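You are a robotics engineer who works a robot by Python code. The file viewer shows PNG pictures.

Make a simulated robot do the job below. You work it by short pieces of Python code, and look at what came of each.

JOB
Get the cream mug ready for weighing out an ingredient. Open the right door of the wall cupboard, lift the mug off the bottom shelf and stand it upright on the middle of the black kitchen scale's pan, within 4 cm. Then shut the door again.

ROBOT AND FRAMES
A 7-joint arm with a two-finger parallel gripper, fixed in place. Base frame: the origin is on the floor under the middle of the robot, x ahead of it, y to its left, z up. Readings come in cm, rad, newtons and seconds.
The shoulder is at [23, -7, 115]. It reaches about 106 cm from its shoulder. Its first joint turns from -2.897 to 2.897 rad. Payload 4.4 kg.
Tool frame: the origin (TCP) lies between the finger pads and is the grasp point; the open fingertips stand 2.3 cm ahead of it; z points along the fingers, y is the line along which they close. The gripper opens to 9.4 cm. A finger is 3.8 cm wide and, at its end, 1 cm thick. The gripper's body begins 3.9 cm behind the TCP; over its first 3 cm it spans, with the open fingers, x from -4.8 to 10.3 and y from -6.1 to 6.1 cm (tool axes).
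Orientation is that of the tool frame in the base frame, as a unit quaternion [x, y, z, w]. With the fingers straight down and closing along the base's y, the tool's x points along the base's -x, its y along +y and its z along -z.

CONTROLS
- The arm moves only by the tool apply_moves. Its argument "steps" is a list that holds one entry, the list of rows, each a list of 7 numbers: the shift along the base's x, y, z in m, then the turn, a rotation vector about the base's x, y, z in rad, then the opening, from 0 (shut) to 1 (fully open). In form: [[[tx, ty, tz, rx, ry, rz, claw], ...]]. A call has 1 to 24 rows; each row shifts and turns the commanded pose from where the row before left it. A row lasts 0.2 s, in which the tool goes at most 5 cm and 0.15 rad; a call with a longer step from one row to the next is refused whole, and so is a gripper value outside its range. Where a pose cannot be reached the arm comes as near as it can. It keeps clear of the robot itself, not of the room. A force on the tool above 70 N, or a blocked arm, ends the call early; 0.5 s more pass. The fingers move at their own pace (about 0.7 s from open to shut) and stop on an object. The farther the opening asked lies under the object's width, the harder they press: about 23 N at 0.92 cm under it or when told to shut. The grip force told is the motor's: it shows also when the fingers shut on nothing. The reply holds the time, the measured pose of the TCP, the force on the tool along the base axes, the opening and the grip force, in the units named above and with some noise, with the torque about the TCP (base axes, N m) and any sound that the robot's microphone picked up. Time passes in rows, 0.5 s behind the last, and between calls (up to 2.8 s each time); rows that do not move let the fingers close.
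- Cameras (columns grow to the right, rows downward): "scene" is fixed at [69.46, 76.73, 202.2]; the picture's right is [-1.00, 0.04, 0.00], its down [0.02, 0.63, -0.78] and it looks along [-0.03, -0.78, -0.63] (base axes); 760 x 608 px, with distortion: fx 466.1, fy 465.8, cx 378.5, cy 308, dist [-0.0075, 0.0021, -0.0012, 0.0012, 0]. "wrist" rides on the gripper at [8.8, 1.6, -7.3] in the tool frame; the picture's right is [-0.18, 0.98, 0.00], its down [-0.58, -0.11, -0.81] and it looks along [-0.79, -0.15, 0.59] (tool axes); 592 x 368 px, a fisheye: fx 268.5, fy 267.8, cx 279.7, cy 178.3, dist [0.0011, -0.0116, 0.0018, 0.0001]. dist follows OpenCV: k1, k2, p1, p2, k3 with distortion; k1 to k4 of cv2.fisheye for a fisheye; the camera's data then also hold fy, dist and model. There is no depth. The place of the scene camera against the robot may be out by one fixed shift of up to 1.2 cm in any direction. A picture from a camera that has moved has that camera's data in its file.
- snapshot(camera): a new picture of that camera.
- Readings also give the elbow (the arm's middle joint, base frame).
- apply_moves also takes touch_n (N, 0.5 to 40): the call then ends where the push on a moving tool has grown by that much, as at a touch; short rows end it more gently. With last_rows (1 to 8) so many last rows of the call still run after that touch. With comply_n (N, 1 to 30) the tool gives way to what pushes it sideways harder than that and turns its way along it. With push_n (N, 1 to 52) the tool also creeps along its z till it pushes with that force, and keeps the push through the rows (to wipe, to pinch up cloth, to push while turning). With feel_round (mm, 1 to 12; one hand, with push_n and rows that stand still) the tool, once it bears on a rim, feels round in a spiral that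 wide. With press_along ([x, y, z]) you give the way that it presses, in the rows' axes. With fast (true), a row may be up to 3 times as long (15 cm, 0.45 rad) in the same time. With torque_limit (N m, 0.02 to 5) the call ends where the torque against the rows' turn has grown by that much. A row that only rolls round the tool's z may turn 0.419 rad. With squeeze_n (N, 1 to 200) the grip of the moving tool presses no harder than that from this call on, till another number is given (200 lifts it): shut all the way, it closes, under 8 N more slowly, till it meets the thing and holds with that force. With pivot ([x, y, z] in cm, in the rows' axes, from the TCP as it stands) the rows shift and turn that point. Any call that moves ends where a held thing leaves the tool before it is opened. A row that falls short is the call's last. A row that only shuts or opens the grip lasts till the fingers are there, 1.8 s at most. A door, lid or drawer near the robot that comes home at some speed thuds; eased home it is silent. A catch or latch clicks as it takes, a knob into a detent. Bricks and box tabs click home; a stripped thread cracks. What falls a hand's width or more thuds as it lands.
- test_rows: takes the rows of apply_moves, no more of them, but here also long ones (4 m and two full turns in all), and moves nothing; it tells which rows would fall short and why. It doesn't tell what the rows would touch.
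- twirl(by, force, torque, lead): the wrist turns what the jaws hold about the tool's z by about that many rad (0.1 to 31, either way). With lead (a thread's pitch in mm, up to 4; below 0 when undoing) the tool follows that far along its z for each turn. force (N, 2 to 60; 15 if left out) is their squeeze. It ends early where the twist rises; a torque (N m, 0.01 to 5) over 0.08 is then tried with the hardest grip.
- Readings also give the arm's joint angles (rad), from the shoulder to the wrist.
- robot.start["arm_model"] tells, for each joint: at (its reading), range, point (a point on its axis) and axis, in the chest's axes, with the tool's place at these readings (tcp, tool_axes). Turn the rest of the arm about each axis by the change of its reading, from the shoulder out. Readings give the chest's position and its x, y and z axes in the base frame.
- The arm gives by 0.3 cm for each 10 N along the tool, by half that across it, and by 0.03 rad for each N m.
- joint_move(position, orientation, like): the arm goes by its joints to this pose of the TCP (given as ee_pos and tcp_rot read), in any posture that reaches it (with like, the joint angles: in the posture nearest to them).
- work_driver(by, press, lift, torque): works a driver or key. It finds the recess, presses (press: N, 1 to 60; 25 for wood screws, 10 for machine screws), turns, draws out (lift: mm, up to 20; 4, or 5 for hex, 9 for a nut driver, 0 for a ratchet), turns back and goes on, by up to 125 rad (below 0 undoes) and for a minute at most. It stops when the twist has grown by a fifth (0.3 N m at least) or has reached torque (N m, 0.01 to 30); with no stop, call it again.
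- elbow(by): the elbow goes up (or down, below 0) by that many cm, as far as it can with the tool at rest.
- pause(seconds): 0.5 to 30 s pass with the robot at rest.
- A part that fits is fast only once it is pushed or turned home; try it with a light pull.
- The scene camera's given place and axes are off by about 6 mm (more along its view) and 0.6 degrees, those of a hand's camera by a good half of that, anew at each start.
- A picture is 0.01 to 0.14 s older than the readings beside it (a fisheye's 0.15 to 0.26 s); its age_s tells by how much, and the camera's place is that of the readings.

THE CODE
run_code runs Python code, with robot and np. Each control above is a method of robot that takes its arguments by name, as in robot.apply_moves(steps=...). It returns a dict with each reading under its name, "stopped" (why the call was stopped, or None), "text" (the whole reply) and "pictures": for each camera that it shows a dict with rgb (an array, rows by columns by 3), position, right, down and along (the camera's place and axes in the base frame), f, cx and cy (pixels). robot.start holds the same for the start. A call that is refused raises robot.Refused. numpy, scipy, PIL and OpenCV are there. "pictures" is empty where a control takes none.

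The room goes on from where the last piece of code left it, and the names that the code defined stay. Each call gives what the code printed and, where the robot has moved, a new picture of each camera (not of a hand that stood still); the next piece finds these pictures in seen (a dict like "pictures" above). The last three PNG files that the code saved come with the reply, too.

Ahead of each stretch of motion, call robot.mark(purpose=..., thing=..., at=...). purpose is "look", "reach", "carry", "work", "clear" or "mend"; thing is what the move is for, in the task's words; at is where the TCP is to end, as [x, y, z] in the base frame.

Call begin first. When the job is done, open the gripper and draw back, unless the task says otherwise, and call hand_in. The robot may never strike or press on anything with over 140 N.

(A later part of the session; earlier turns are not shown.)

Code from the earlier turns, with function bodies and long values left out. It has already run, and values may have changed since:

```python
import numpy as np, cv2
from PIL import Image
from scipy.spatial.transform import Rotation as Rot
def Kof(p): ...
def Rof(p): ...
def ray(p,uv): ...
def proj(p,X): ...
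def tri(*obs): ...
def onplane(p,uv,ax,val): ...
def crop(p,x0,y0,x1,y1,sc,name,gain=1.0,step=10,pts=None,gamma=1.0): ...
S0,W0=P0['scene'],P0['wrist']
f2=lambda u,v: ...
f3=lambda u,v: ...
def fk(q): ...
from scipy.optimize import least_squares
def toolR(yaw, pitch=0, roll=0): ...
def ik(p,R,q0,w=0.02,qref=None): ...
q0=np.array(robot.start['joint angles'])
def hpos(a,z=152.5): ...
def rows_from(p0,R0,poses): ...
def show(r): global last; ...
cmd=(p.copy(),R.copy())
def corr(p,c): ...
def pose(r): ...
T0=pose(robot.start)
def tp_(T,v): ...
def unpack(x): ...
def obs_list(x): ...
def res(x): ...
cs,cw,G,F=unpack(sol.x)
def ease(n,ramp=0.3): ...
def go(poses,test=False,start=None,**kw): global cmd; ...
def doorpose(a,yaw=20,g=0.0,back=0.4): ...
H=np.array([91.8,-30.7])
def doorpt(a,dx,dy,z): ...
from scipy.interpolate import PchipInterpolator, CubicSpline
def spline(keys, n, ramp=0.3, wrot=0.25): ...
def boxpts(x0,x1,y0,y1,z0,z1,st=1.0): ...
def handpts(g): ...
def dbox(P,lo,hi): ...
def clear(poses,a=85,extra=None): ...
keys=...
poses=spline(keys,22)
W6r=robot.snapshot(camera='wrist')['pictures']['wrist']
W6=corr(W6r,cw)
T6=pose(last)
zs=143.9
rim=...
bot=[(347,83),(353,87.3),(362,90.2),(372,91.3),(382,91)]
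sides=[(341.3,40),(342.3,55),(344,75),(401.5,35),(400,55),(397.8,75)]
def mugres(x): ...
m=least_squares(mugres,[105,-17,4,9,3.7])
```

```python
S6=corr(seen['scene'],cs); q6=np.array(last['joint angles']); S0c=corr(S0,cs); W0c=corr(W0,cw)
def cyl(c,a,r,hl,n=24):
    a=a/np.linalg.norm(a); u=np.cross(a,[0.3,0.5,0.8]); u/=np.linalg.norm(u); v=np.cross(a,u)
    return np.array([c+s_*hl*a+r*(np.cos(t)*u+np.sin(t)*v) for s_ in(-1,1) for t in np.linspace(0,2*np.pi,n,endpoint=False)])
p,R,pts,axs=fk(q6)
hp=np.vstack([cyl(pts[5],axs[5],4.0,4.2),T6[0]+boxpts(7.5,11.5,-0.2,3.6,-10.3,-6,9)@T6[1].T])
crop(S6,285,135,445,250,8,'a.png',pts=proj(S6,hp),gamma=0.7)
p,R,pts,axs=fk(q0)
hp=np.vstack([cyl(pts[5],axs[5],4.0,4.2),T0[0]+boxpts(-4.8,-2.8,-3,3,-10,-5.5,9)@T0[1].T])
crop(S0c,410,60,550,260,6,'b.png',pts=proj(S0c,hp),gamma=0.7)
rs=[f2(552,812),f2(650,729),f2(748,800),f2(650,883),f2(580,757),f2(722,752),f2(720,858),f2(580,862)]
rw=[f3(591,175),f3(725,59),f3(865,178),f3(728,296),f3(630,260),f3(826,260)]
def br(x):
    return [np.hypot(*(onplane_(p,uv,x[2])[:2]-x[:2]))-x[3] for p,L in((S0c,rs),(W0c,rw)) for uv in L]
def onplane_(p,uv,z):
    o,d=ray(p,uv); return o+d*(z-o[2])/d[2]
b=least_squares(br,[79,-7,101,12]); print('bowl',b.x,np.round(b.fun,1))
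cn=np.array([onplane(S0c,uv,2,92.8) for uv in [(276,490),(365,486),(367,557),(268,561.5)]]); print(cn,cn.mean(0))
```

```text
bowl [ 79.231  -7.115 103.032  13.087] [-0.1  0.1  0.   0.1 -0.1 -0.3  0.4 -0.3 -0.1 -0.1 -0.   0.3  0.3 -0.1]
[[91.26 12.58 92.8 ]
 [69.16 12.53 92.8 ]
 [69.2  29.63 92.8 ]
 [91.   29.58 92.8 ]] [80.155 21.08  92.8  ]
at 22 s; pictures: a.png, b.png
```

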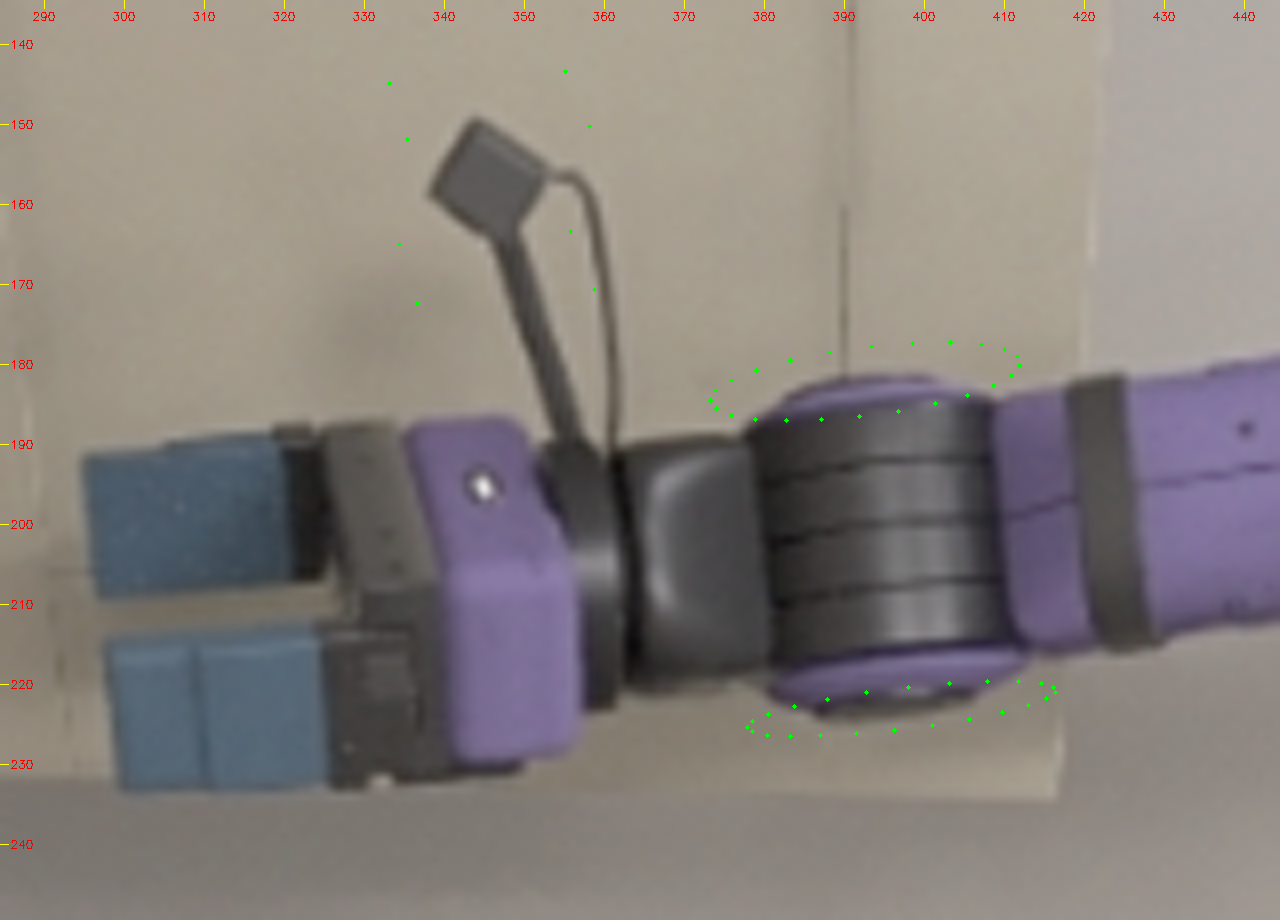

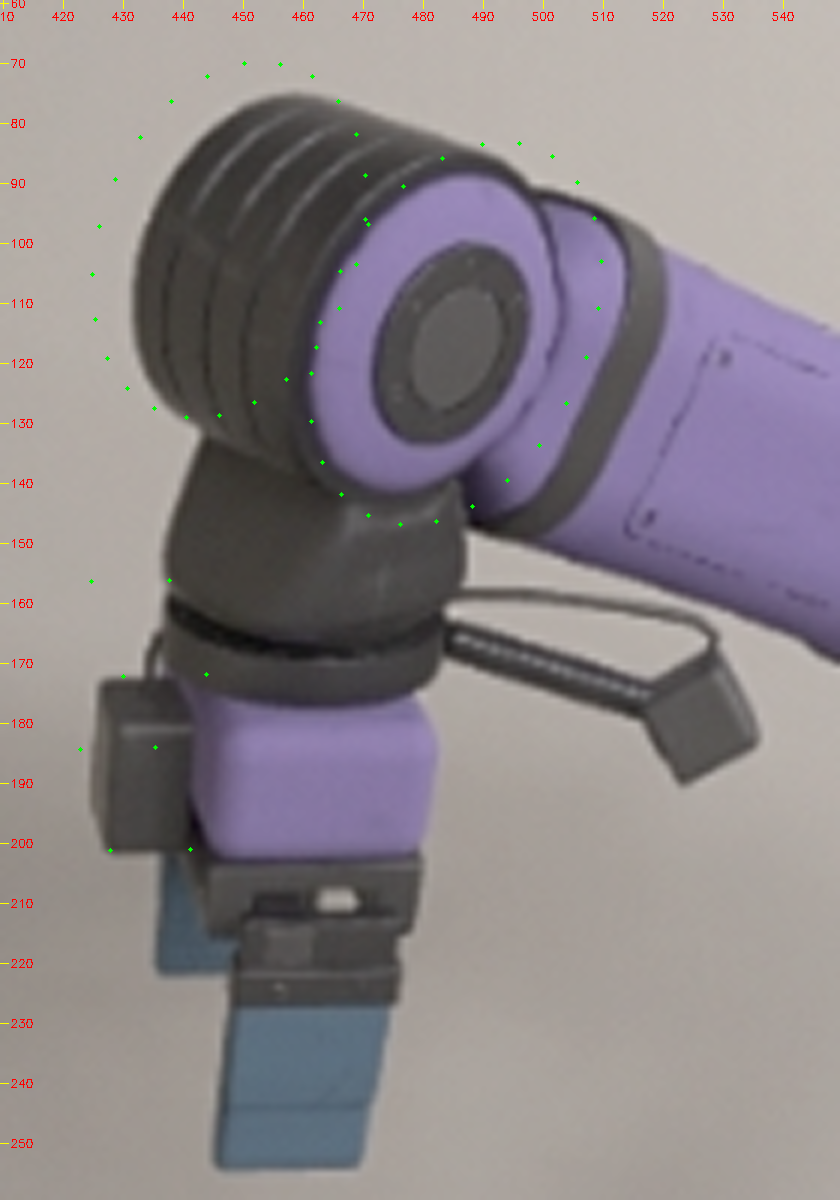

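```python
M=np.array([105.3,-17.75]); SC=np.array([80.3,21.05])
def mk(d,z,yaw,pitch,g,c=None,lat=0):
    c=M if c is None else c; y=np.radians(yaw)
    return [c[0]-d*np.cos(y)-lat*np.sin(y),c[1]-d*np.sin(y)+lat*np.cos(y),z,yaw,pitch,g]
def camat(p,R):
    q=dict(W6); Rt=T6[1].T@Rof(W6); pt=T6[1].T@(W6['position']-T6[0]); q['position']=p+R@pt; q['right'],q['down'],q['along']=(R@Rt).T; return q
k1=mk(11,152.8,7,6,1)
pa=spline([[79,-10.5,157,8,0,1],[86,-16.3,155.2,7.3,3,1],k1],10,0.35)
print(proj(camat(*pa[-1][:2]),[[109.2,-17.75,153.2],[106,-12.7,152.6],[106,-10.4,149.6],[101.6,-17.75,143.9]]))
pb=spline([k1,mk(6,150.2,10,9,1),mk(1.4,149.4,13.5,10,1)],8)
print(clear(pa+pb))
pc=spline([mk(1.4,149.4,13.5,10,0),mk(2,150.8,13,10,0),[95,-17.5,151,10,10,0],[82,-12,150,12,10,0],[74,5,135,26,10,0],[76,18,115,35,10,0],mk(1.4,104,35,10,0,SC),mk(1.4,98.3,35,10,0,SC)],16,0.05)
go([pa[3],pa[6],pa[-1],pb[3],pb[-1]]+pc,test=True)
q=q6.copy()
for p,R,g in [pa[3],pa[6],pa[-1],pb[3],pb[-1]]+pc:
    q,e=ik(p,R,q); print(p.round(1),q.round(2),round(e,4),fk(q)[2][3].round(0))
```

```text
[[282.276   9.861]
 [214.998  43.976]
 [202.345  76.628]
 [293.038 152.687]]
{'door': (0.3, 16), 'left': (16.2, 0), 'lh': (16.2, 0), 'bot': (1.7, 17), 'sh2': (2.5, 12), 'side': (2.5, 15), 'wall': (21.3, 16), 'counter': (54.4, 16), 'scale': (60.2, 16)}
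rows 21 max step 0.0821 0.071
every row is in reach
[ 83.7 -14.9 155.8] [ 0.18 -0.02 -0.05  1.82  2.03  0.41  1.06] 0.0002 [ 26.  -8. 162.]
[ 90.9 -18.3 153.8] [ 0.21  0.15 -0.06  1.65  1.9   0.41  1.19] 0.0002 [ 34.  -9. 161.]
[ 94.4 -19.1 152.8] [ 0.21  0.22 -0.06  1.57  1.83  0.4   1.26] 0.0001 [ 37. -10. 160.]
[ 98.9 -18.8 150.3] [ 0.2   0.33 -0.06  1.45  1.69  0.43  1.4 ] 0.0002 [ 42. -11. 158.]
[103.9 -18.1 149.4] [ 0.18  0.46 -0.09  1.28  1.54  0.49  1.55] 0.0002 [ 47. -12. 155.]
[101.8 -18.1 150.9] [ 0.17  0.4  -0.1   1.33  1.53  0.47  1.57] 0.0 [ 45. -11. 156.]
[ 95.4 -17.5 151. ] [ 0.17  0.25 -0.09  1.54  1.66  0.43  1.42] 0.0002 [ 38. -10. 159.]
[ 89.3 -16.  150.8] [ 0.16  0.12 -0.09  1.72  1.75  0.43  1.31] 0.0001 [ 32.  -9. 161.]
[ 83.8 -13.4 150.3] [ 0.15 -0.   -0.07  1.88  1.82  0.43  1.22] 0.0001 [ 27.  -8. 162.]
[ 80.4 -10.3 149.3] [ 0.13 -0.08 -0.05  1.98  1.9   0.42  1.14] 0.0001 [ 24.  -7. 162.]
[ 77.7  -6.3 146.4] [ 0.11 -0.12  0.01  2.09  2.05  0.44  0.98] 0.0002 [ 22.  -7. 162.]
[ 75.5  -1.7 142.2] [ 0.11 -0.13  0.08  2.21  2.25  0.49  0.77] 0.0002 [ 21.  -6. 162.]
[ 74.2   2.7 137.6] [ 0.08 -0.1   0.15  2.3   2.44  0.57  0.57] 0.0002 [ 23.  -6. 162.]
[ 74.    6.5 133.3] [ 0.05 -0.03  0.2   2.35  2.6   0.65  0.4 ] 0.0001 [ 26.  -6. 162.]
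[ 74.3  10.2 128.7] [-0.01  0.08  0.23  2.38  2.72  0.75  0.25] 0.0001 [ 31.  -6. 161.]
[ 74.8  13.8 123.7] [-0.07  0.21  0.24  2.39  2.81  0.85  0.13] 0.0001 [ 37.  -5. 160.]
[ 75.5  16.6 118.5] [-0.16  0.35  0.21  2.37  2.86  0.97  0.05] 0.0002 [ 42.  -3. 157.]
[ 76.4  18.5 113.3] [-0.56  0.49 -0.21  2.35  2.86  1.12  0.18] 0.0025 [ 45.   6. 154.]
[ 78.5  19.9 107.7] [-0.74  0.68 -0.43  2.28  2.86  1.23  0.33] 0.0596 [ 48.  14. 149.]
[ 79.2  20.2 102. ] [-0.1   0.81  0.32  2.23  2.86  1.21 -0.18] 0.0831 [ 59.  -2. 144.]
[79.2 20.2 98.3] [ 0.16  1.01  0.63  2.21  2.86  1.2  -0.5 ] 0.032 [ 64. -11. 137.]
at 22 s; pictures: scene, wrist
```

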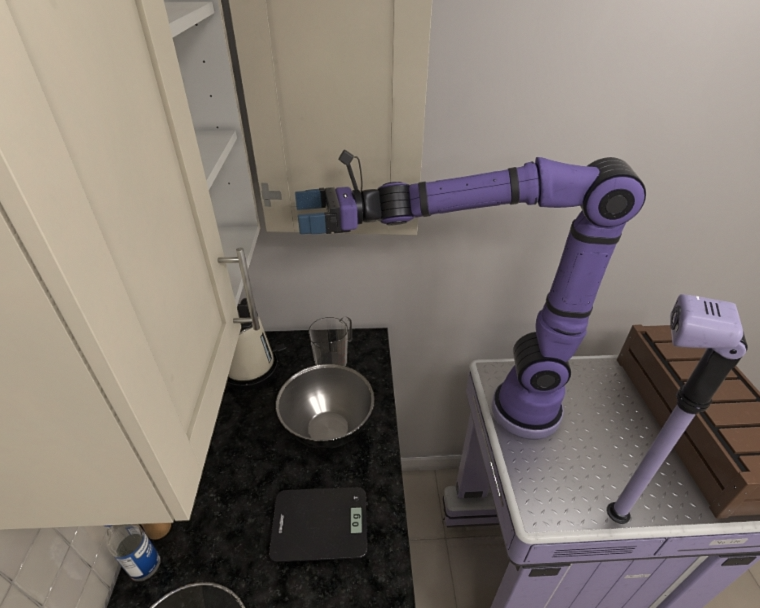

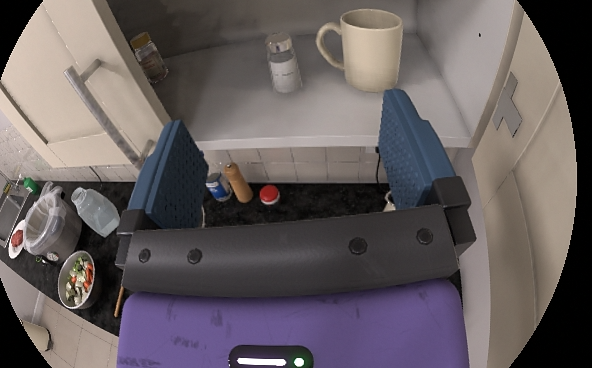

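```python
def handpts(g):
    h=g*9.4/2
    sph=np.array([[np.cos(a)*np.cos(b),np.sin(a)*np.cos(b),np.sin(b)] for a in np.linspace(0,6.28,24) for b in np.linspace(-1.2,1.2,7)])*[4.8,4.8,3.6]+[0,0,-17.7]
    L=[boxpts(-1.9,1.9,h,h+1.0,0,2.3),boxpts(-1.9,1.9,-h-1.0,-h,0,2.3),boxpts(-1.9,1.9,h,h+1.45,-4,0.3),boxpts(-1.9,1.9,-h-1.45,-h,-4,0.3),
       boxpts(-2.8,2.8,-6.1,6.1,-9.5,-3.9),boxpts(-4.8,-2.8,-3,3,-9.5,-5.5),boxpts(7.5,11.2,0,3.4,-10,-6),cyl(np.array([0,0,-12.]),np.array([0,0,1.]),3.5,2.5),sph]
    return np.vstack(L)
print(clear(pa+pb))
robot.mark(purpose='reach',thing='cream mug',at=[103.9,-18.1,149.4])
r=go(pa)
W7=corr(robot.snapshot(camera='wrist')['pictures']['wrist'],cw); T7=pose(last)
def circ(c,r,z,n=36): return [[c[0]+r*np.cos(t),c[1]+r*np.sin(t),z] for t in np.linspace(0,2*np.pi,n,endpoint=False)]
crop(W7,175,0,355,170,7,'a.png',pts=proj(W7,circ(M,3.93,153.18)+circ(M,3.65,144.05)))
```

```text
{'door': (1.5, 14), 'left': (16.2, 0), 'lh': (16.2, 0), 'bot': (1.7, 17), 'sh2': (2.8, 12), 'side': (2.6, 15), 'wall': (22.2, 17), 'counter': (54.4, 16), 'scale': (60.2, 16)}
rows 10 max step 0.0282 0.016
t: 24.9
ee_pos: [94.43, -19.14, 152.83]
tcp_rot: [0.739, 0.045, 0.671, -0.043]
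wrist_force: [0.1, 0.7, 0.0]
wrist_torque: [0.04, 0.03, -0.02]
finger_gap: 9.31
finger_force: 0.1
joint angles: [0.187, 0.222, -0.089, 1.567, 1.847, 0.417, 1.251]
elbow: [37.16, -9.96, 159.77]
joints allow a turn about the tool's z of: [1.745, -4.363]
chest position: [23.14, -0.08, 114.96]
chest axes: [[1.0, 0.0, -0.0013], [0.0, 1.0, 0.0004], [0.0013, -0.0004, 1.0]]
aim [ 94.382 -19.091 152.8  ]
at 25 s; pictures: scene, wrist, a.png
```

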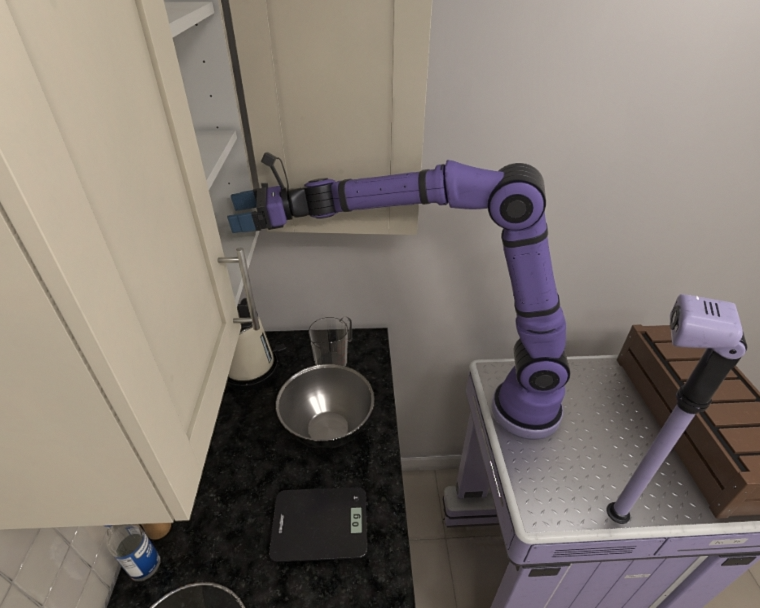

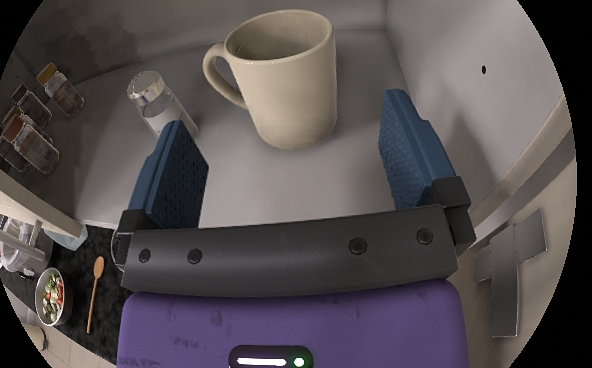

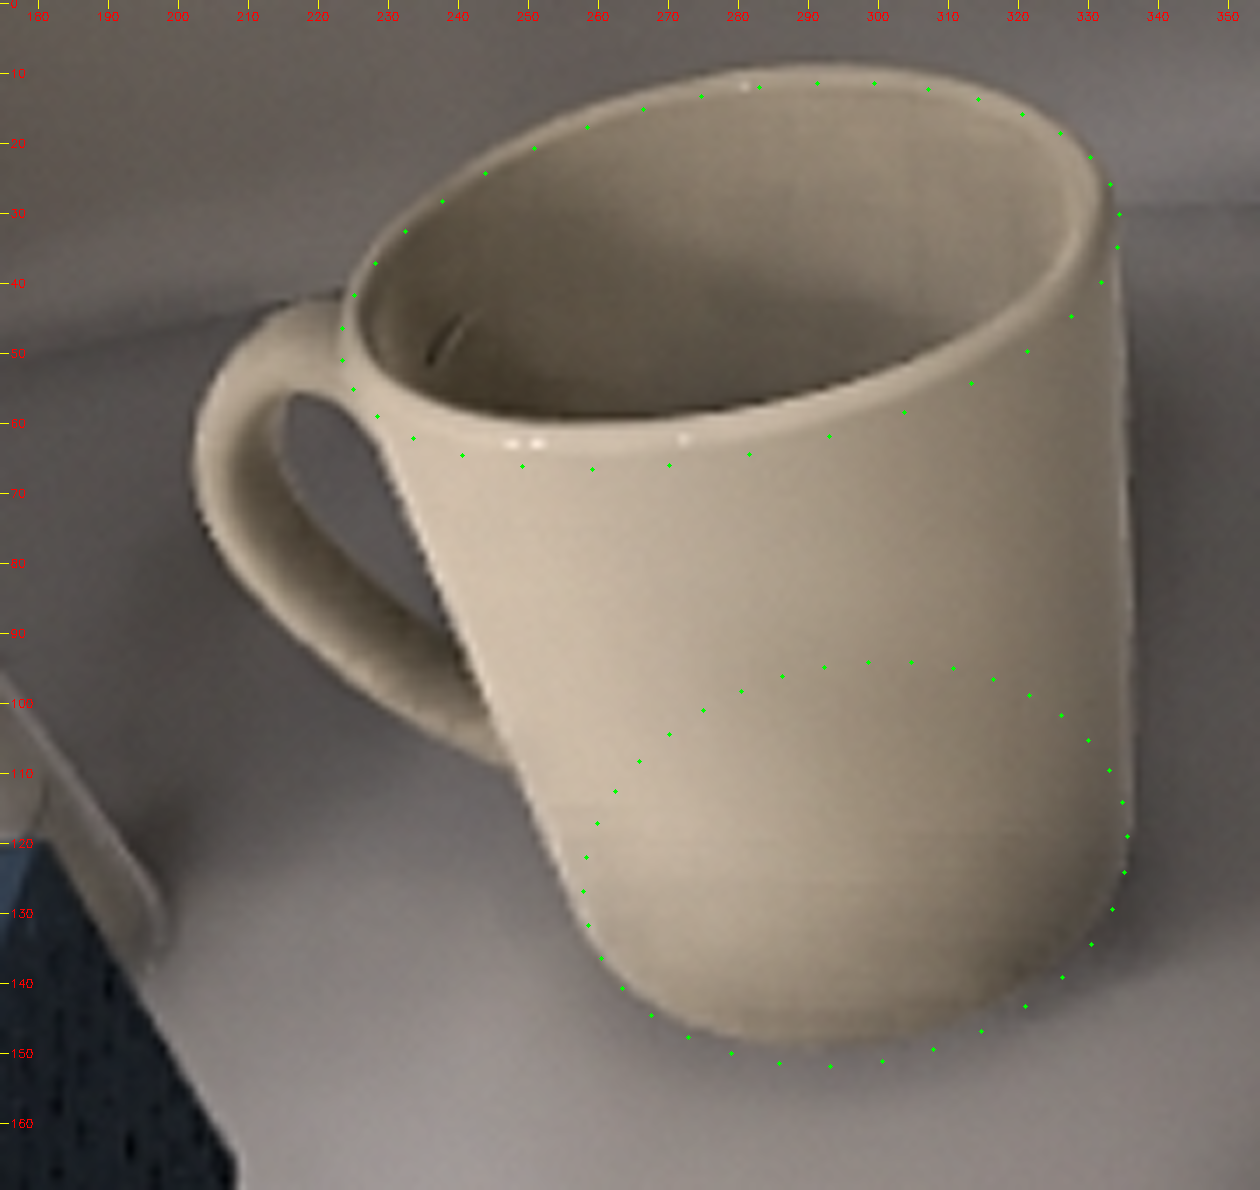

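```python
rim7=[(223.2,45),(229,34),(243,23),(260,14.7),(280,9.3),(295,8.4),(312,11),(325,17.3),(332,26),(328,41),(315,50.5),(300,57.5),(280,62.5),(260,64.5),(243,63),(230,58)]
sides7=[(232.5,70),(240,89),(247.5,108),(253.5,122),(334.8,45),(336,70),(336.8,95),(336.8,110)]
def mugres(x):
    cx,cy,r,zt,rr=x; out=[]
    for W,L,Sd in((W6,rim,sides),(W7,rim7,sides7)):
        for uv in L:
            o,d=ray(W,uv); P=o+d*(zt-o[2])/d[2]; out.append((np.hypot(P[0]-cx,P[1]-cy)-rr)*0.5)
        for uv in Sd:
            o,d=ray(W,uv); n=np.array([-d[1],d[0]])/np.hypot(*d[:2]); out.append(abs(n@(np.array([cx,cy])-o[:2]))-r)
    return out
m=least_squares(mugres,[105,-17,4,153,4]); print(m.x,np.round(m.fun,2)); M2=m.x[:2]
o,d=ray(W7,(238.5,48))
for t in np.arange(18,26,0.01)[::-1]:
    P=o+t*d
    if np.hypot(*(P[:2]-M2))<3.5: print('root',P,np.degrees(np.arctan2(*(P[:2]-M2)[::-1]))); break
out6=[(338,24),(331,21.7),(323,24.5),(317.5,32),(315.4,41),(318,50),(324,58),(332,65),(342,69.5)]
in6=[(339,34),(332,29),(326,31),(323,39),(325,48),(330,56),(337,61.5),(342,63)]
out7=[(222,42.3),(215,43.5),(207,50),(202.3,63),(204,75),(210,85),(222,96),(235,104),(246,109)]
in7=[(226,60),(219,55.5),(215.5,58),(215,66),(221,74),(230,83),(239,88.5)]
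import itertools
img=np.full((620,1600,3),255,np.uint8)
for k,phi in enumerate((74,79,84,89)):
    u=np.array([np.cos(np.radians(phi)),np.sin(np.radians(phi)),0]); n=np.array([-u[1],u[0],0]); c=np.r_[M2,0]
    for W,Ls,col in((W6,(out6,in6),(255,0,0)),(W7,(out7,in7),(0,0,255))):
        for L in Ls:
            Q=[]
            for uv in L:
                o,d=ray(W,uv); P=o+d*((c-o)@n)/(d@n); Q.append(((P-c)@u,P[2]))
            Q=np.array(Q)
            if phi==79 and W is W6: print(Q.round(2).T)
            cv2.polylines(img,[np.c_[k*400+(Q[:,0]-3)*60,(154-Q[:,1])*60].astype(np.int32)],False,col,2)
    cv2.putText(img,str(phi),(k*400+20,600),0,1,(0,0,0),2)
Image.fromarray(img).save('a.png')
```

```text
[105.567 -17.748   3.897 153.154   4.002] [-0.06 -0.1  -0.09  0.   -0.11 -0.15 -0.02  0.05  0.11  0.13  0.09 -0.01  0.01  0.   -0.1   0.12  0.12  0.08  0.01  0.03  0.05  0.13  0.2   0.17  0.05 -0.06
 -0.09 -0.08 -0.08 -0.05 -0.04 -0.03 -0.03 -0.02  0.02  0.01  0.   -0.04 -0.01 -0.03 -0.06 -0.11]
root [106.18  -14.303 151.932] 79.91325478230307
[[  4.24   5.14   6.25   7.13   7.59   7.37   6.63   5.54   4.11]
 [152.01 152.32 151.89 150.73 149.31 147.86 146.55 145.42 144.75]]
[[  4.22   5.1    5.94   6.48   6.33   5.73   4.77   4.06]
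 [150.51 151.23 150.91 149.65 148.22 146.94 146.07 145.87]]
at 25 s; pictures: a.png
```

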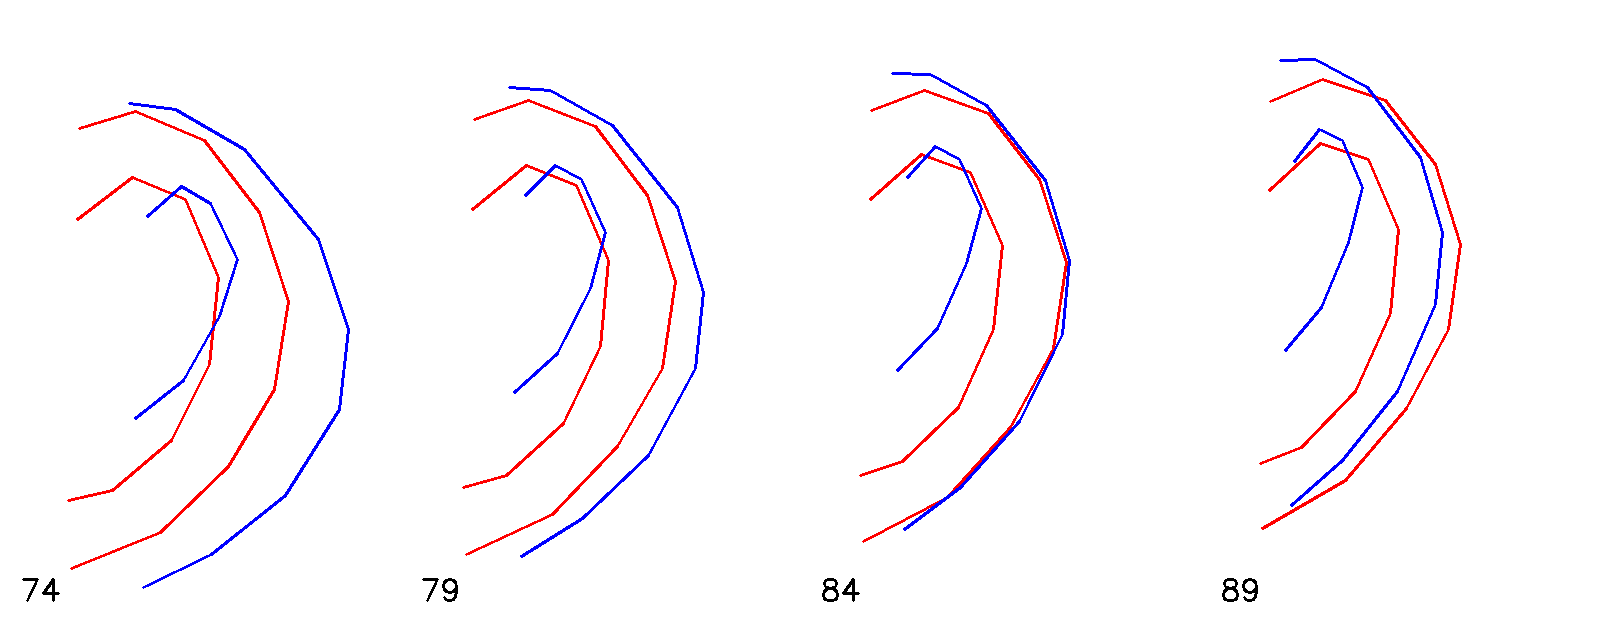

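```python
M=np.array([105.55,-17.75])
kg=mk(1.25,149.05,13,10,1)
pb=spline([k1,mk(6,150.0,9.5,9,1),kg],10,0.4)
pb+= [pb[-1],(pb[-1][0],pb[-1][1],0.0)]
print(clear(pb[:-1]))
robot.mark(purpose='reach',thing='cream mug',at=[float(x) for x in kg[:3]])
r=go(pb)
```

```text
{'door': (1.5, 0), 'left': (19.9, 0), 'lh': (23.1, 0), 'bot': (1.3, 8), 'sh2': (2.8, 3), 'side': (2.7, 6), 'wall': (22.4, 10), 'counter': (54.1, 10), 'scale': (59.9, 10)}
rows 12 max step 0.0178 0.02
t: 28.2
ee_pos: [104.19, -18.07, 149.0]
tcp_rot: [0.76, 0.089, 0.64, -0.073]
wrist_force: [0.7, 1.1, 1.2]
mean force: [0.04, 0.64, 0.79]
wrist_torque: [-0.06, -0.03, 0.02]
finger_gap: 7.82
finger_force: 23.1
joint angles: [0.18, 0.457, -0.079, 1.281, 1.56, 0.48, 1.531]
elbow: [46.82, -11.77, 155.1]
joints allow a turn about the tool's z of: [1.396, -4.538]
chest position: [23.16, -0.07, 114.96]
chest axes: [[1.0, 0.0, -0.0015], [0.0, 1.0, 0.0004], [0.0015, -0.0004, 1.0]]
aim [104.332 -18.031 149.05 ]
at 28 s; pictures: scene, wrist
```

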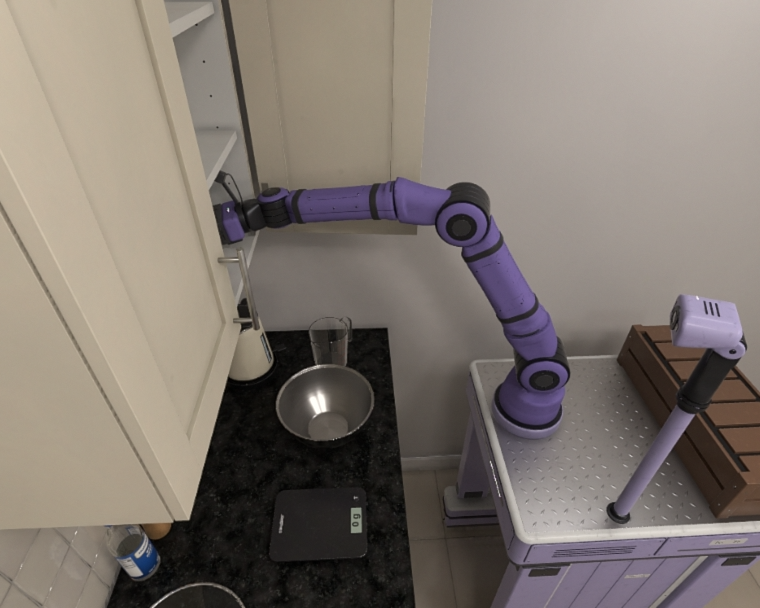

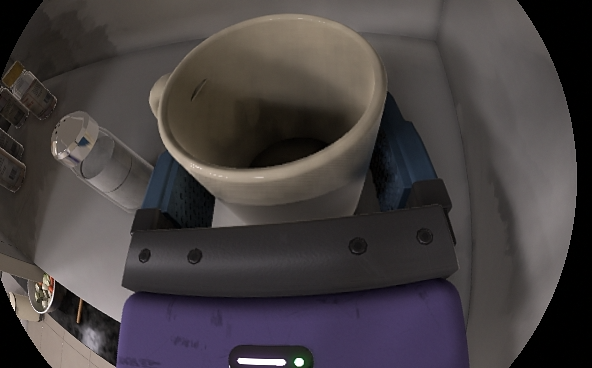

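```python
W8=corr(seen['wrist'],cw); T8=pose(last); q8=np.array(last['joint angles'])
crop(W8,130,0,450,240,4,'a.png',pts=proj(W8,circ(M,3.9,153.15)),gamma=0.7,step=20)
u=np.array([np.cos(np.radians(80)),np.sin(np.radians(80))])
mugw=np.array(sum([circ(M,3.92,z) for z in (143.95,146,149,153.3)],[])+[[*(M+u*rr),z] for rr,z in((5.1,152.3),(6.3,151.9),(7.2,150.7),(7.6,149.3),(7.4,147.9),(6.6,146.5),(5.5,145.4))])
MUG=(mugw-T8[0])@T8[1]
def clear2(poses):
    out=clear([(p,R,0.83) for p,R,g in poses],extra=MUG); salt=[];bowl=[]
    for p,R,g in poses:
        P=p+np.vstack([handpts(1),MUG])@R.T
        salt.append(np.hypot(np.maximum(np.hypot(P[:,0]-104.3,P[:,1]+5.8)-2.3,0),np.maximum(np.abs(P[:,2]-148)-4.2,0)).min())
        bowl.append(np.hypot(np.maximum(np.hypot(P[:,0]-79.2,P[:,1]+7.1)-13.2,0),np.maximum(P[:,2]-103.2,0)).min())
    out['salt']=round(min(salt),1); out['bowl']=round(min(bowl),1); return out
YS=38
keysC=[kg[:5]+[0],mk(1.7,150.3,12.7,10,0),[98,-18.2,150.7,9.5,10,0],[90,-16,150.8,9,10,0],[82,-11,149.5,14,10,0],[76,2,139,27,10,0],[77,15.5,119,36,10,0],mk(1.3,103,YS,10,0,SC)]
pc=spline(keysC,60,0.05); print(clear2(pc[4:]))
go(spline(keysC,22,0.05)+[(np.array(mk(1.3,97.5,YS,10,0,SC)[:3]),toolR(YS,10),0)],test=True)
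```

```text
{'door': (2.1, 2), 'left': (10.8, 28), 'lh': (8.2, 28), 'bot': (1.6, 0), 'sh2': (2.3, 0), 'side': (3.3, 0), 'wall': (22.9, 0), 'counter': (6.7, 55), 'scale': (5.0, 55), 'salt': np.float64(2.5), 'bowl': np.float64(3.6)}
rows 23 max step 0.055 0.056
every row is in reach
at 28 s; pictures: scene, wrist, a.png
```

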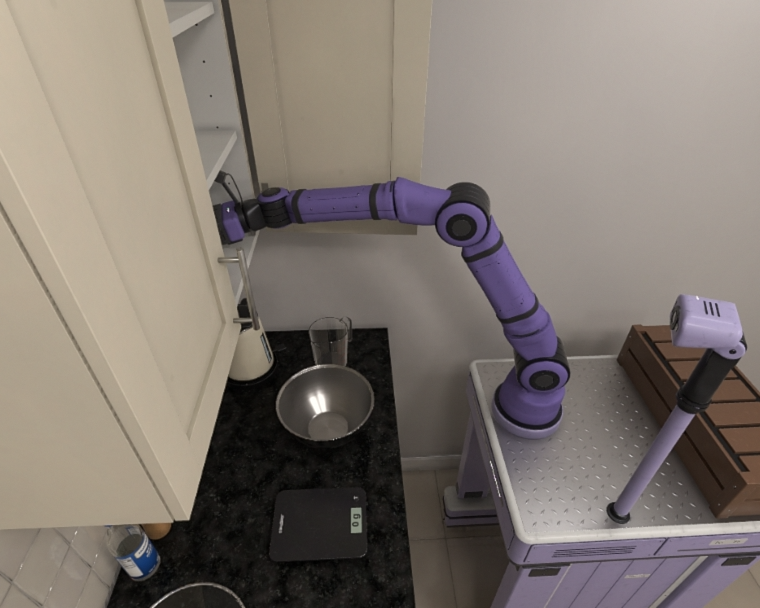

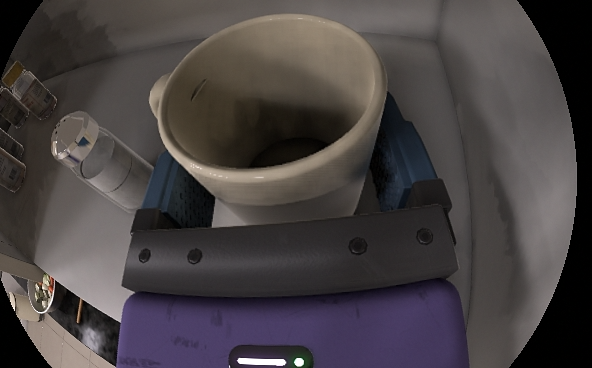

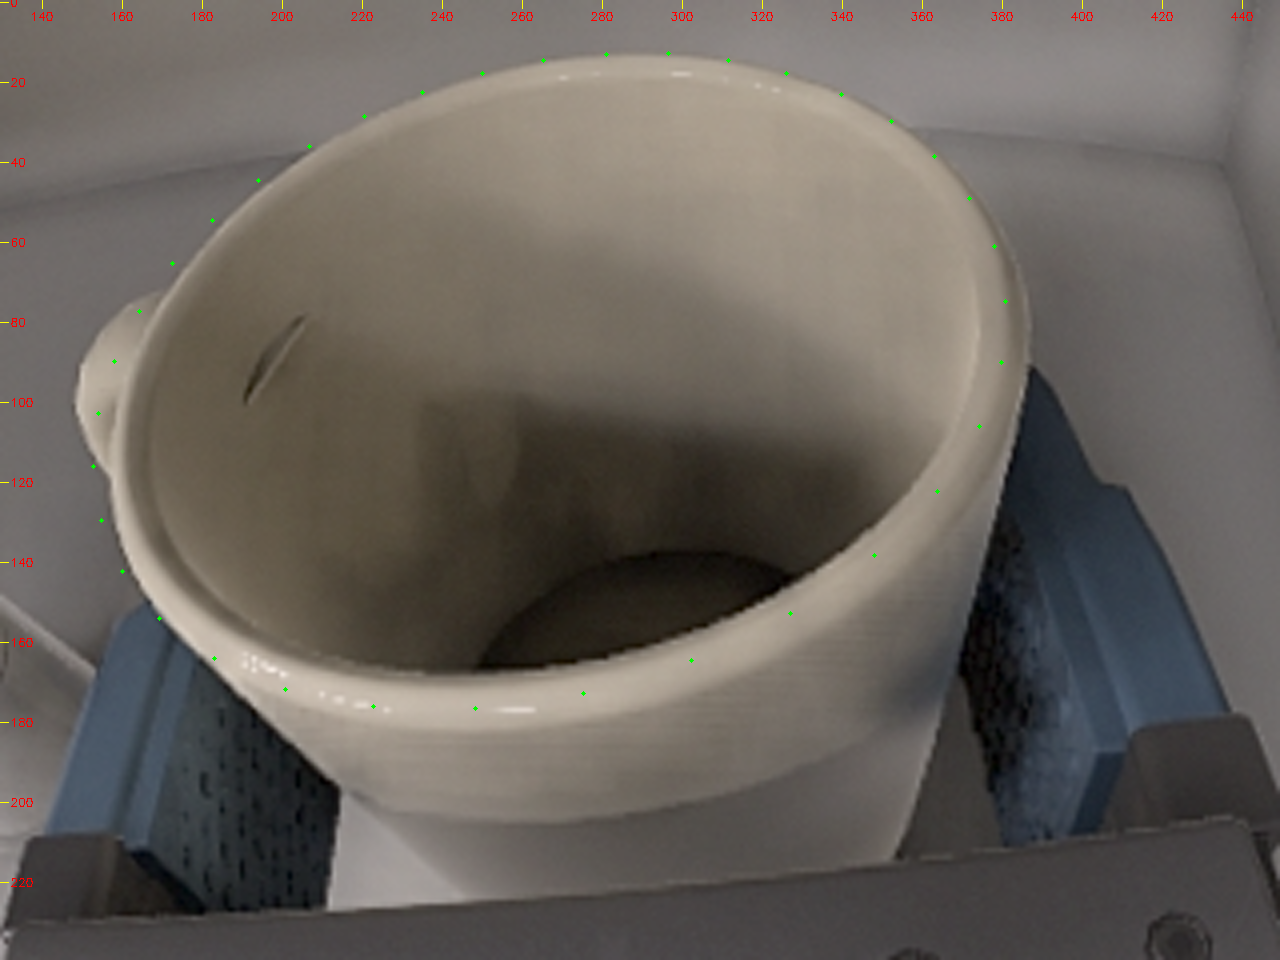

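```python
kout=[83,-12,150.4,13,10,0]
l1=mk(1.3,149.5,13,10,0); l2=mk(1.6,150.2,12.8,10,0)
kp=lambda k:(np.array(k[:3],float),toolR(k[3],k[4]),k[5])
poses=[kp(l1),kp(l2)]+spline([l2,[102,-18.2,150.65,11.6,10,0],[98,-18.2,150.75,9.5,10,0],[90,-16,150.8,9,10,0],kout],13,0.3)
print(clear2(poses))
robot.mark(purpose='carry',thing='cream mug to the kitchen scale',at=[float(x) for x in mk(1.3,97.9,YS,10,0,SC)[:3]])
r=go(poses)
```

```text
{'door': (1.7, 1), 'left': (12.8, 14), 'lh': (14.3, 14), 'bot': (0.5, 0), 'sh2': (2.1, 4), 'side': (2.8, 3), 'wall': (22.4, 2), 'counter': (53.2, 0), 'scale': (56.1, 14), 'salt': np.float64(2.4), 'bowl': np.float64(42.1)}
rows 15 max step 0.0253 0.023
t: 31.6
ee_pos: [83.08, -11.91, 150.35]
tcp_rot: [0.762, 0.087, 0.637, -0.072]
wrist_force: [0.8, -0.7, -3.6]
wrist_torque: [-0.03, 0.04, -0.03]
finger_gap: 7.82
finger_force: 23.7
joint angles: [0.157, -0.026, -0.044, 1.894, 1.798, 0.429, 1.237]
elbow: [26.02, -7.59, 161.8]
joints allow a turn about the tool's z of: [1.745, -4.189]
chest position: [23.13, -0.07, 114.96]
chest axes: [[1.0, 0.0, -0.0012], [0.0, 1.0, 0.0003], [0.0012, -0.0003, 1.0]]
aim [ 83.  -12.  150.4]
at 32 s; pictures: scene, wrist
```

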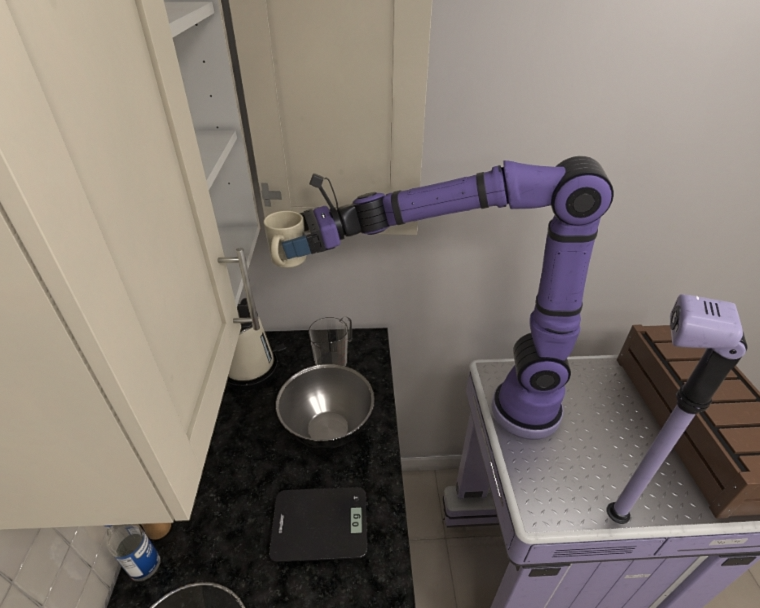

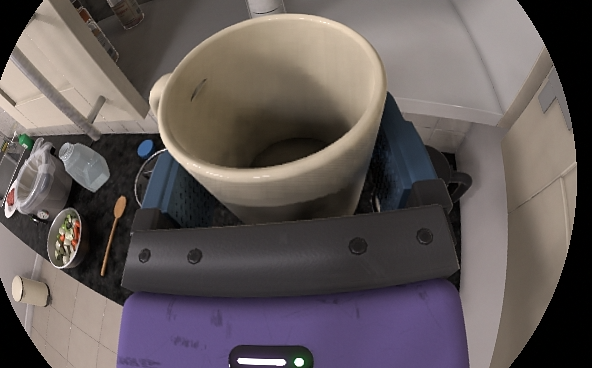

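```python
q9=np.array(last['joint angles'])
SH=np.array([23.03,-7,115.])
def ik_sw(p,R,q0,off):
    # elbow 'off' cm to the left of the vertical shoulder-wrist plane
    w=p-17.7*R[:,2]; n=np.cross([0,0,1],w-SH); n/=np.linalg.norm(n)
    def f(q):
        pp,RR,pts,_=fk(q)
        return np.r_[(pp-p)/10,Rot.from_matrix(RR@R.T).as_rotvec()*3,((pts[3]-SH)@n-off)/10,0.002*(q-q0)]
    return least_squares(f,q0).x
for YS in (38,42):
  keysD=[kout,[78.5,-3,144,24,10,0],[77,8,133,36,10,0],[78,17,117,YS+2,10,0],mk(1.3,101.5,YS,10,0,SC)]
  pd=spline(keysD,8,0.05)+[kp(mk(1.3,97.9,YS,10,0,SC)),kp(mk(9,100,YS,10,0,SC))]
  print(YS,clear2(spline(keysD,30,0.05)+pd[-2:]))
  for off in (-5,0,6):
    q=q9.copy(); out=[]
    for p,R,g in pd:
        q=ik_sw(p,R,q,off); out.append(round(float(q[4]),2))
        if p[2]<98: qq=q.copy()
    print(off,out,qq.round(2),fk(qq)[2][3].round(0))
```

```text
38 {'door': (6.3, 0), 'left': (9.6, 10), 'lh': (6.9, 10), 'bot': (5.8, 0), 'sh2': (13.0, 0), 'side': (15.2, 0), 'wall': (28.8, 0), 'counter': (1.6, 30), 'scale': (-0.1, 30), 'salt': np.float64(14.8), 'bowl': np.float64(2.2)}
-5 [1.98, 2.15, 2.3, 2.47, 2.62, 2.71, 2.78, 2.83, 2.83, 2.78] [-3.36 -0.88 -2.97  2.2   2.83  1.29 -0.1 ] [ 60.   2. 142.]
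0 [1.95, 2.09, 2.23, 2.41, 2.56, 2.67, 2.76, 2.84, 2.84, 2.79] [-0.37  0.87  0.    2.2   2.84  1.32  0.02] [ 59.   7. 142.]
6 [1.94, 2.06, 2.19, 2.35, 2.52, 2.65, 2.76, 2.85, 2.87, 2.82] [ 2.59 -0.88  2.94  2.2   2.87  1.37  0.17] [ 56.  12. 141.]
42 {'door': (6.3, 0), 'left': (9.6, 10), 'lh': (6.9, 10), 'bot': (5.8, 0), 'sh2': (13.0, 0), 'side': (15.2, 0), 'wall': (28.8, 0), 'counter': (1.6, 30), 'scale': (-0.1, 30), 'salt': np.float64(14.8), 'bowl': np.float64(0.9)}
-5 [1.98, 2.16, 2.32, 2.45, 2.52, 2.59, 2.66, 2.73, 2.73, 2.67] [-3.34 -0.88 -2.97  2.19  2.73  1.27 -0.09] [ 61.   1. 142.]
0 [1.95, 2.1, 2.25, 2.38, 2.48, 2.56, 2.65, 2.74, 2.75, 2.68] [-0.34  0.87  0.    2.19  2.75  1.32  0.03] [ 59.   6. 142.]
6 [1.94, 2.06, 2.2, 2.34, 2.44, 2.55, 2.65, 2.76, 2.77, 2.7] [ 2.62 -0.89  2.94  2.19  2.77  1.37  0.18] [ 57.  12. 141.]
at 32 s; pictures: none, as the robot has not moved
```

```python
YS=39; SC=np.array([80.7,21.4])
keysD=[kout,[78.5,-3,144,24,10,0],[77,8,133,35,10,0],[78,17.5,117,YS,10,0],mk(1.3,106,YS,10,0,SC),mk(1.3,101,YS,10,0,SC)]
pd=spline(keysD,24,0.3)
print(clear2(pd+[kp(mk(1.3,97.9,YS,10,0,SC))]))
t=robot.test_rows(steps=[rows_from(cmd[0],cmd[1],pd)])['text']; print(t)
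if t.startswith('every row'):
    r=go(pd)
```

```text
{'door': (6.0, 0), 'left': (9.7, 8), 'lh': (7.0, 8), 'bot': (5.6, 0), 'sh2': (12.7, 0), 'side': (14.8, 0), 'wall': (28.5, 0), 'counter': (1.6, 24), 'scale': (-0.1, 24), 'salt': np.float64(14.6), 'bowl': np.float64(3.2)}
every row is in reach
rows 24 max step 0.0384 0.054
t: 37.4
ee_pos: [79.59, 20.61, 100.84]
tcp_rot: [0.724, 0.255, 0.605, -0.212]
wrist_force: [0.1, -0.4, -2.5]
wrist_torque: [-0.03, -0.02, 0.02]
finger_gap: 7.82
finger_force: 23.3
joint angles: [-0.241, 0.803, 0.148, 2.211, 2.817, 1.232, -0.061]
elbow: [58.27, 2.43, 144.41]
joints allow a turn about the tool's z of: [3.84, -3.316]
chest position: [23.11, -0.06, 114.88]
chest axes: [[1.0, 0.0, -0.0015], [0.0, 1.0, -0.0001], [0.0015, 0.0001, 1.0]]
aim [ 79.69   20.582 101.   ]
at 37 s; pictures: scene, wrist
```

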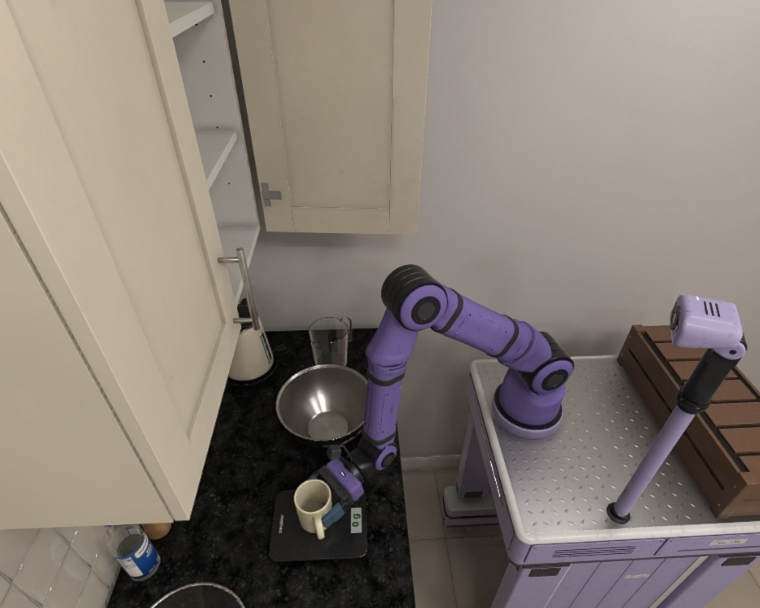

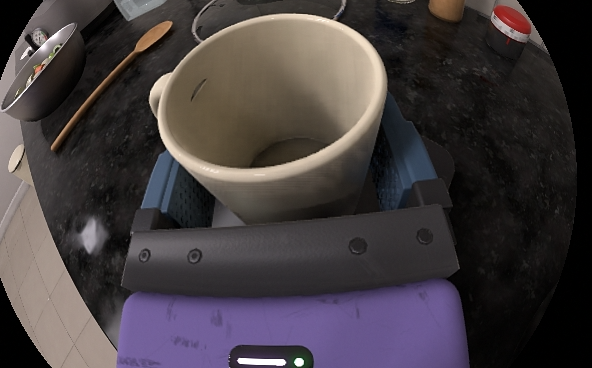

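```python
p,R=cmd
zs_=[100.6,100.1,99.6,99.15,98.8]+list(np.arange(98.6,96.7,-0.15))
poses=[(np.array([p[0],p[1],z]),R,0.0) for z in zs_]
robot.mark(purpose='carry',thing='cream mug onto the middle of the scale pan',at=[float(p[0]),float(p[1]),97.9])
r=go(poses,touch_n=2.5)
S=corr(robot.snapshot(camera='scene')['pictures']['scene'],cs)
crop(S,255,420,415,575,7,'a.png',gamma=0.7,pts=proj(S,circ(SC,3.65,92.8)))
```

```text
rows 18 max step 0.005 0.0
t: 40.2
ee_pos: [79.57, 20.48, 98.11]
tcp_rot: [0.724, 0.256, 0.604, -0.213]
wrist_force: [0.4, -0.3, -3.1]
wrist_torque: [-0.04, 0.05, -0.01]
finger_gap: 7.82
finger_force: 22.9
joint angles: [-0.243, 0.867, 0.143, 2.189, 2.812, 1.272, -0.077]
elbow: [60.1, 2.91, 141.89]
joints allow a turn about the tool's z of: [4.014, -3.316]
chest position: [23.11, -0.06, 114.88]
chest axes: [[1.0, 0.0, -0.0015], [0.0, 1.0, -0.0001], [0.0015, 0.0001, 1.0]]
stopped in row 11: the force on the tool changed by as much as was asked; the commanded pose now lies on the row's line, as far along as the tool got
STOPPED stopped in row 11: the force on the tool changed by as much as was asked; the commanded pose now lies on the row's line, as far along as the tool got
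aim [79.69  20.582 96.8  ]
at 40 s; pictures: scene, wrist, a.png
```

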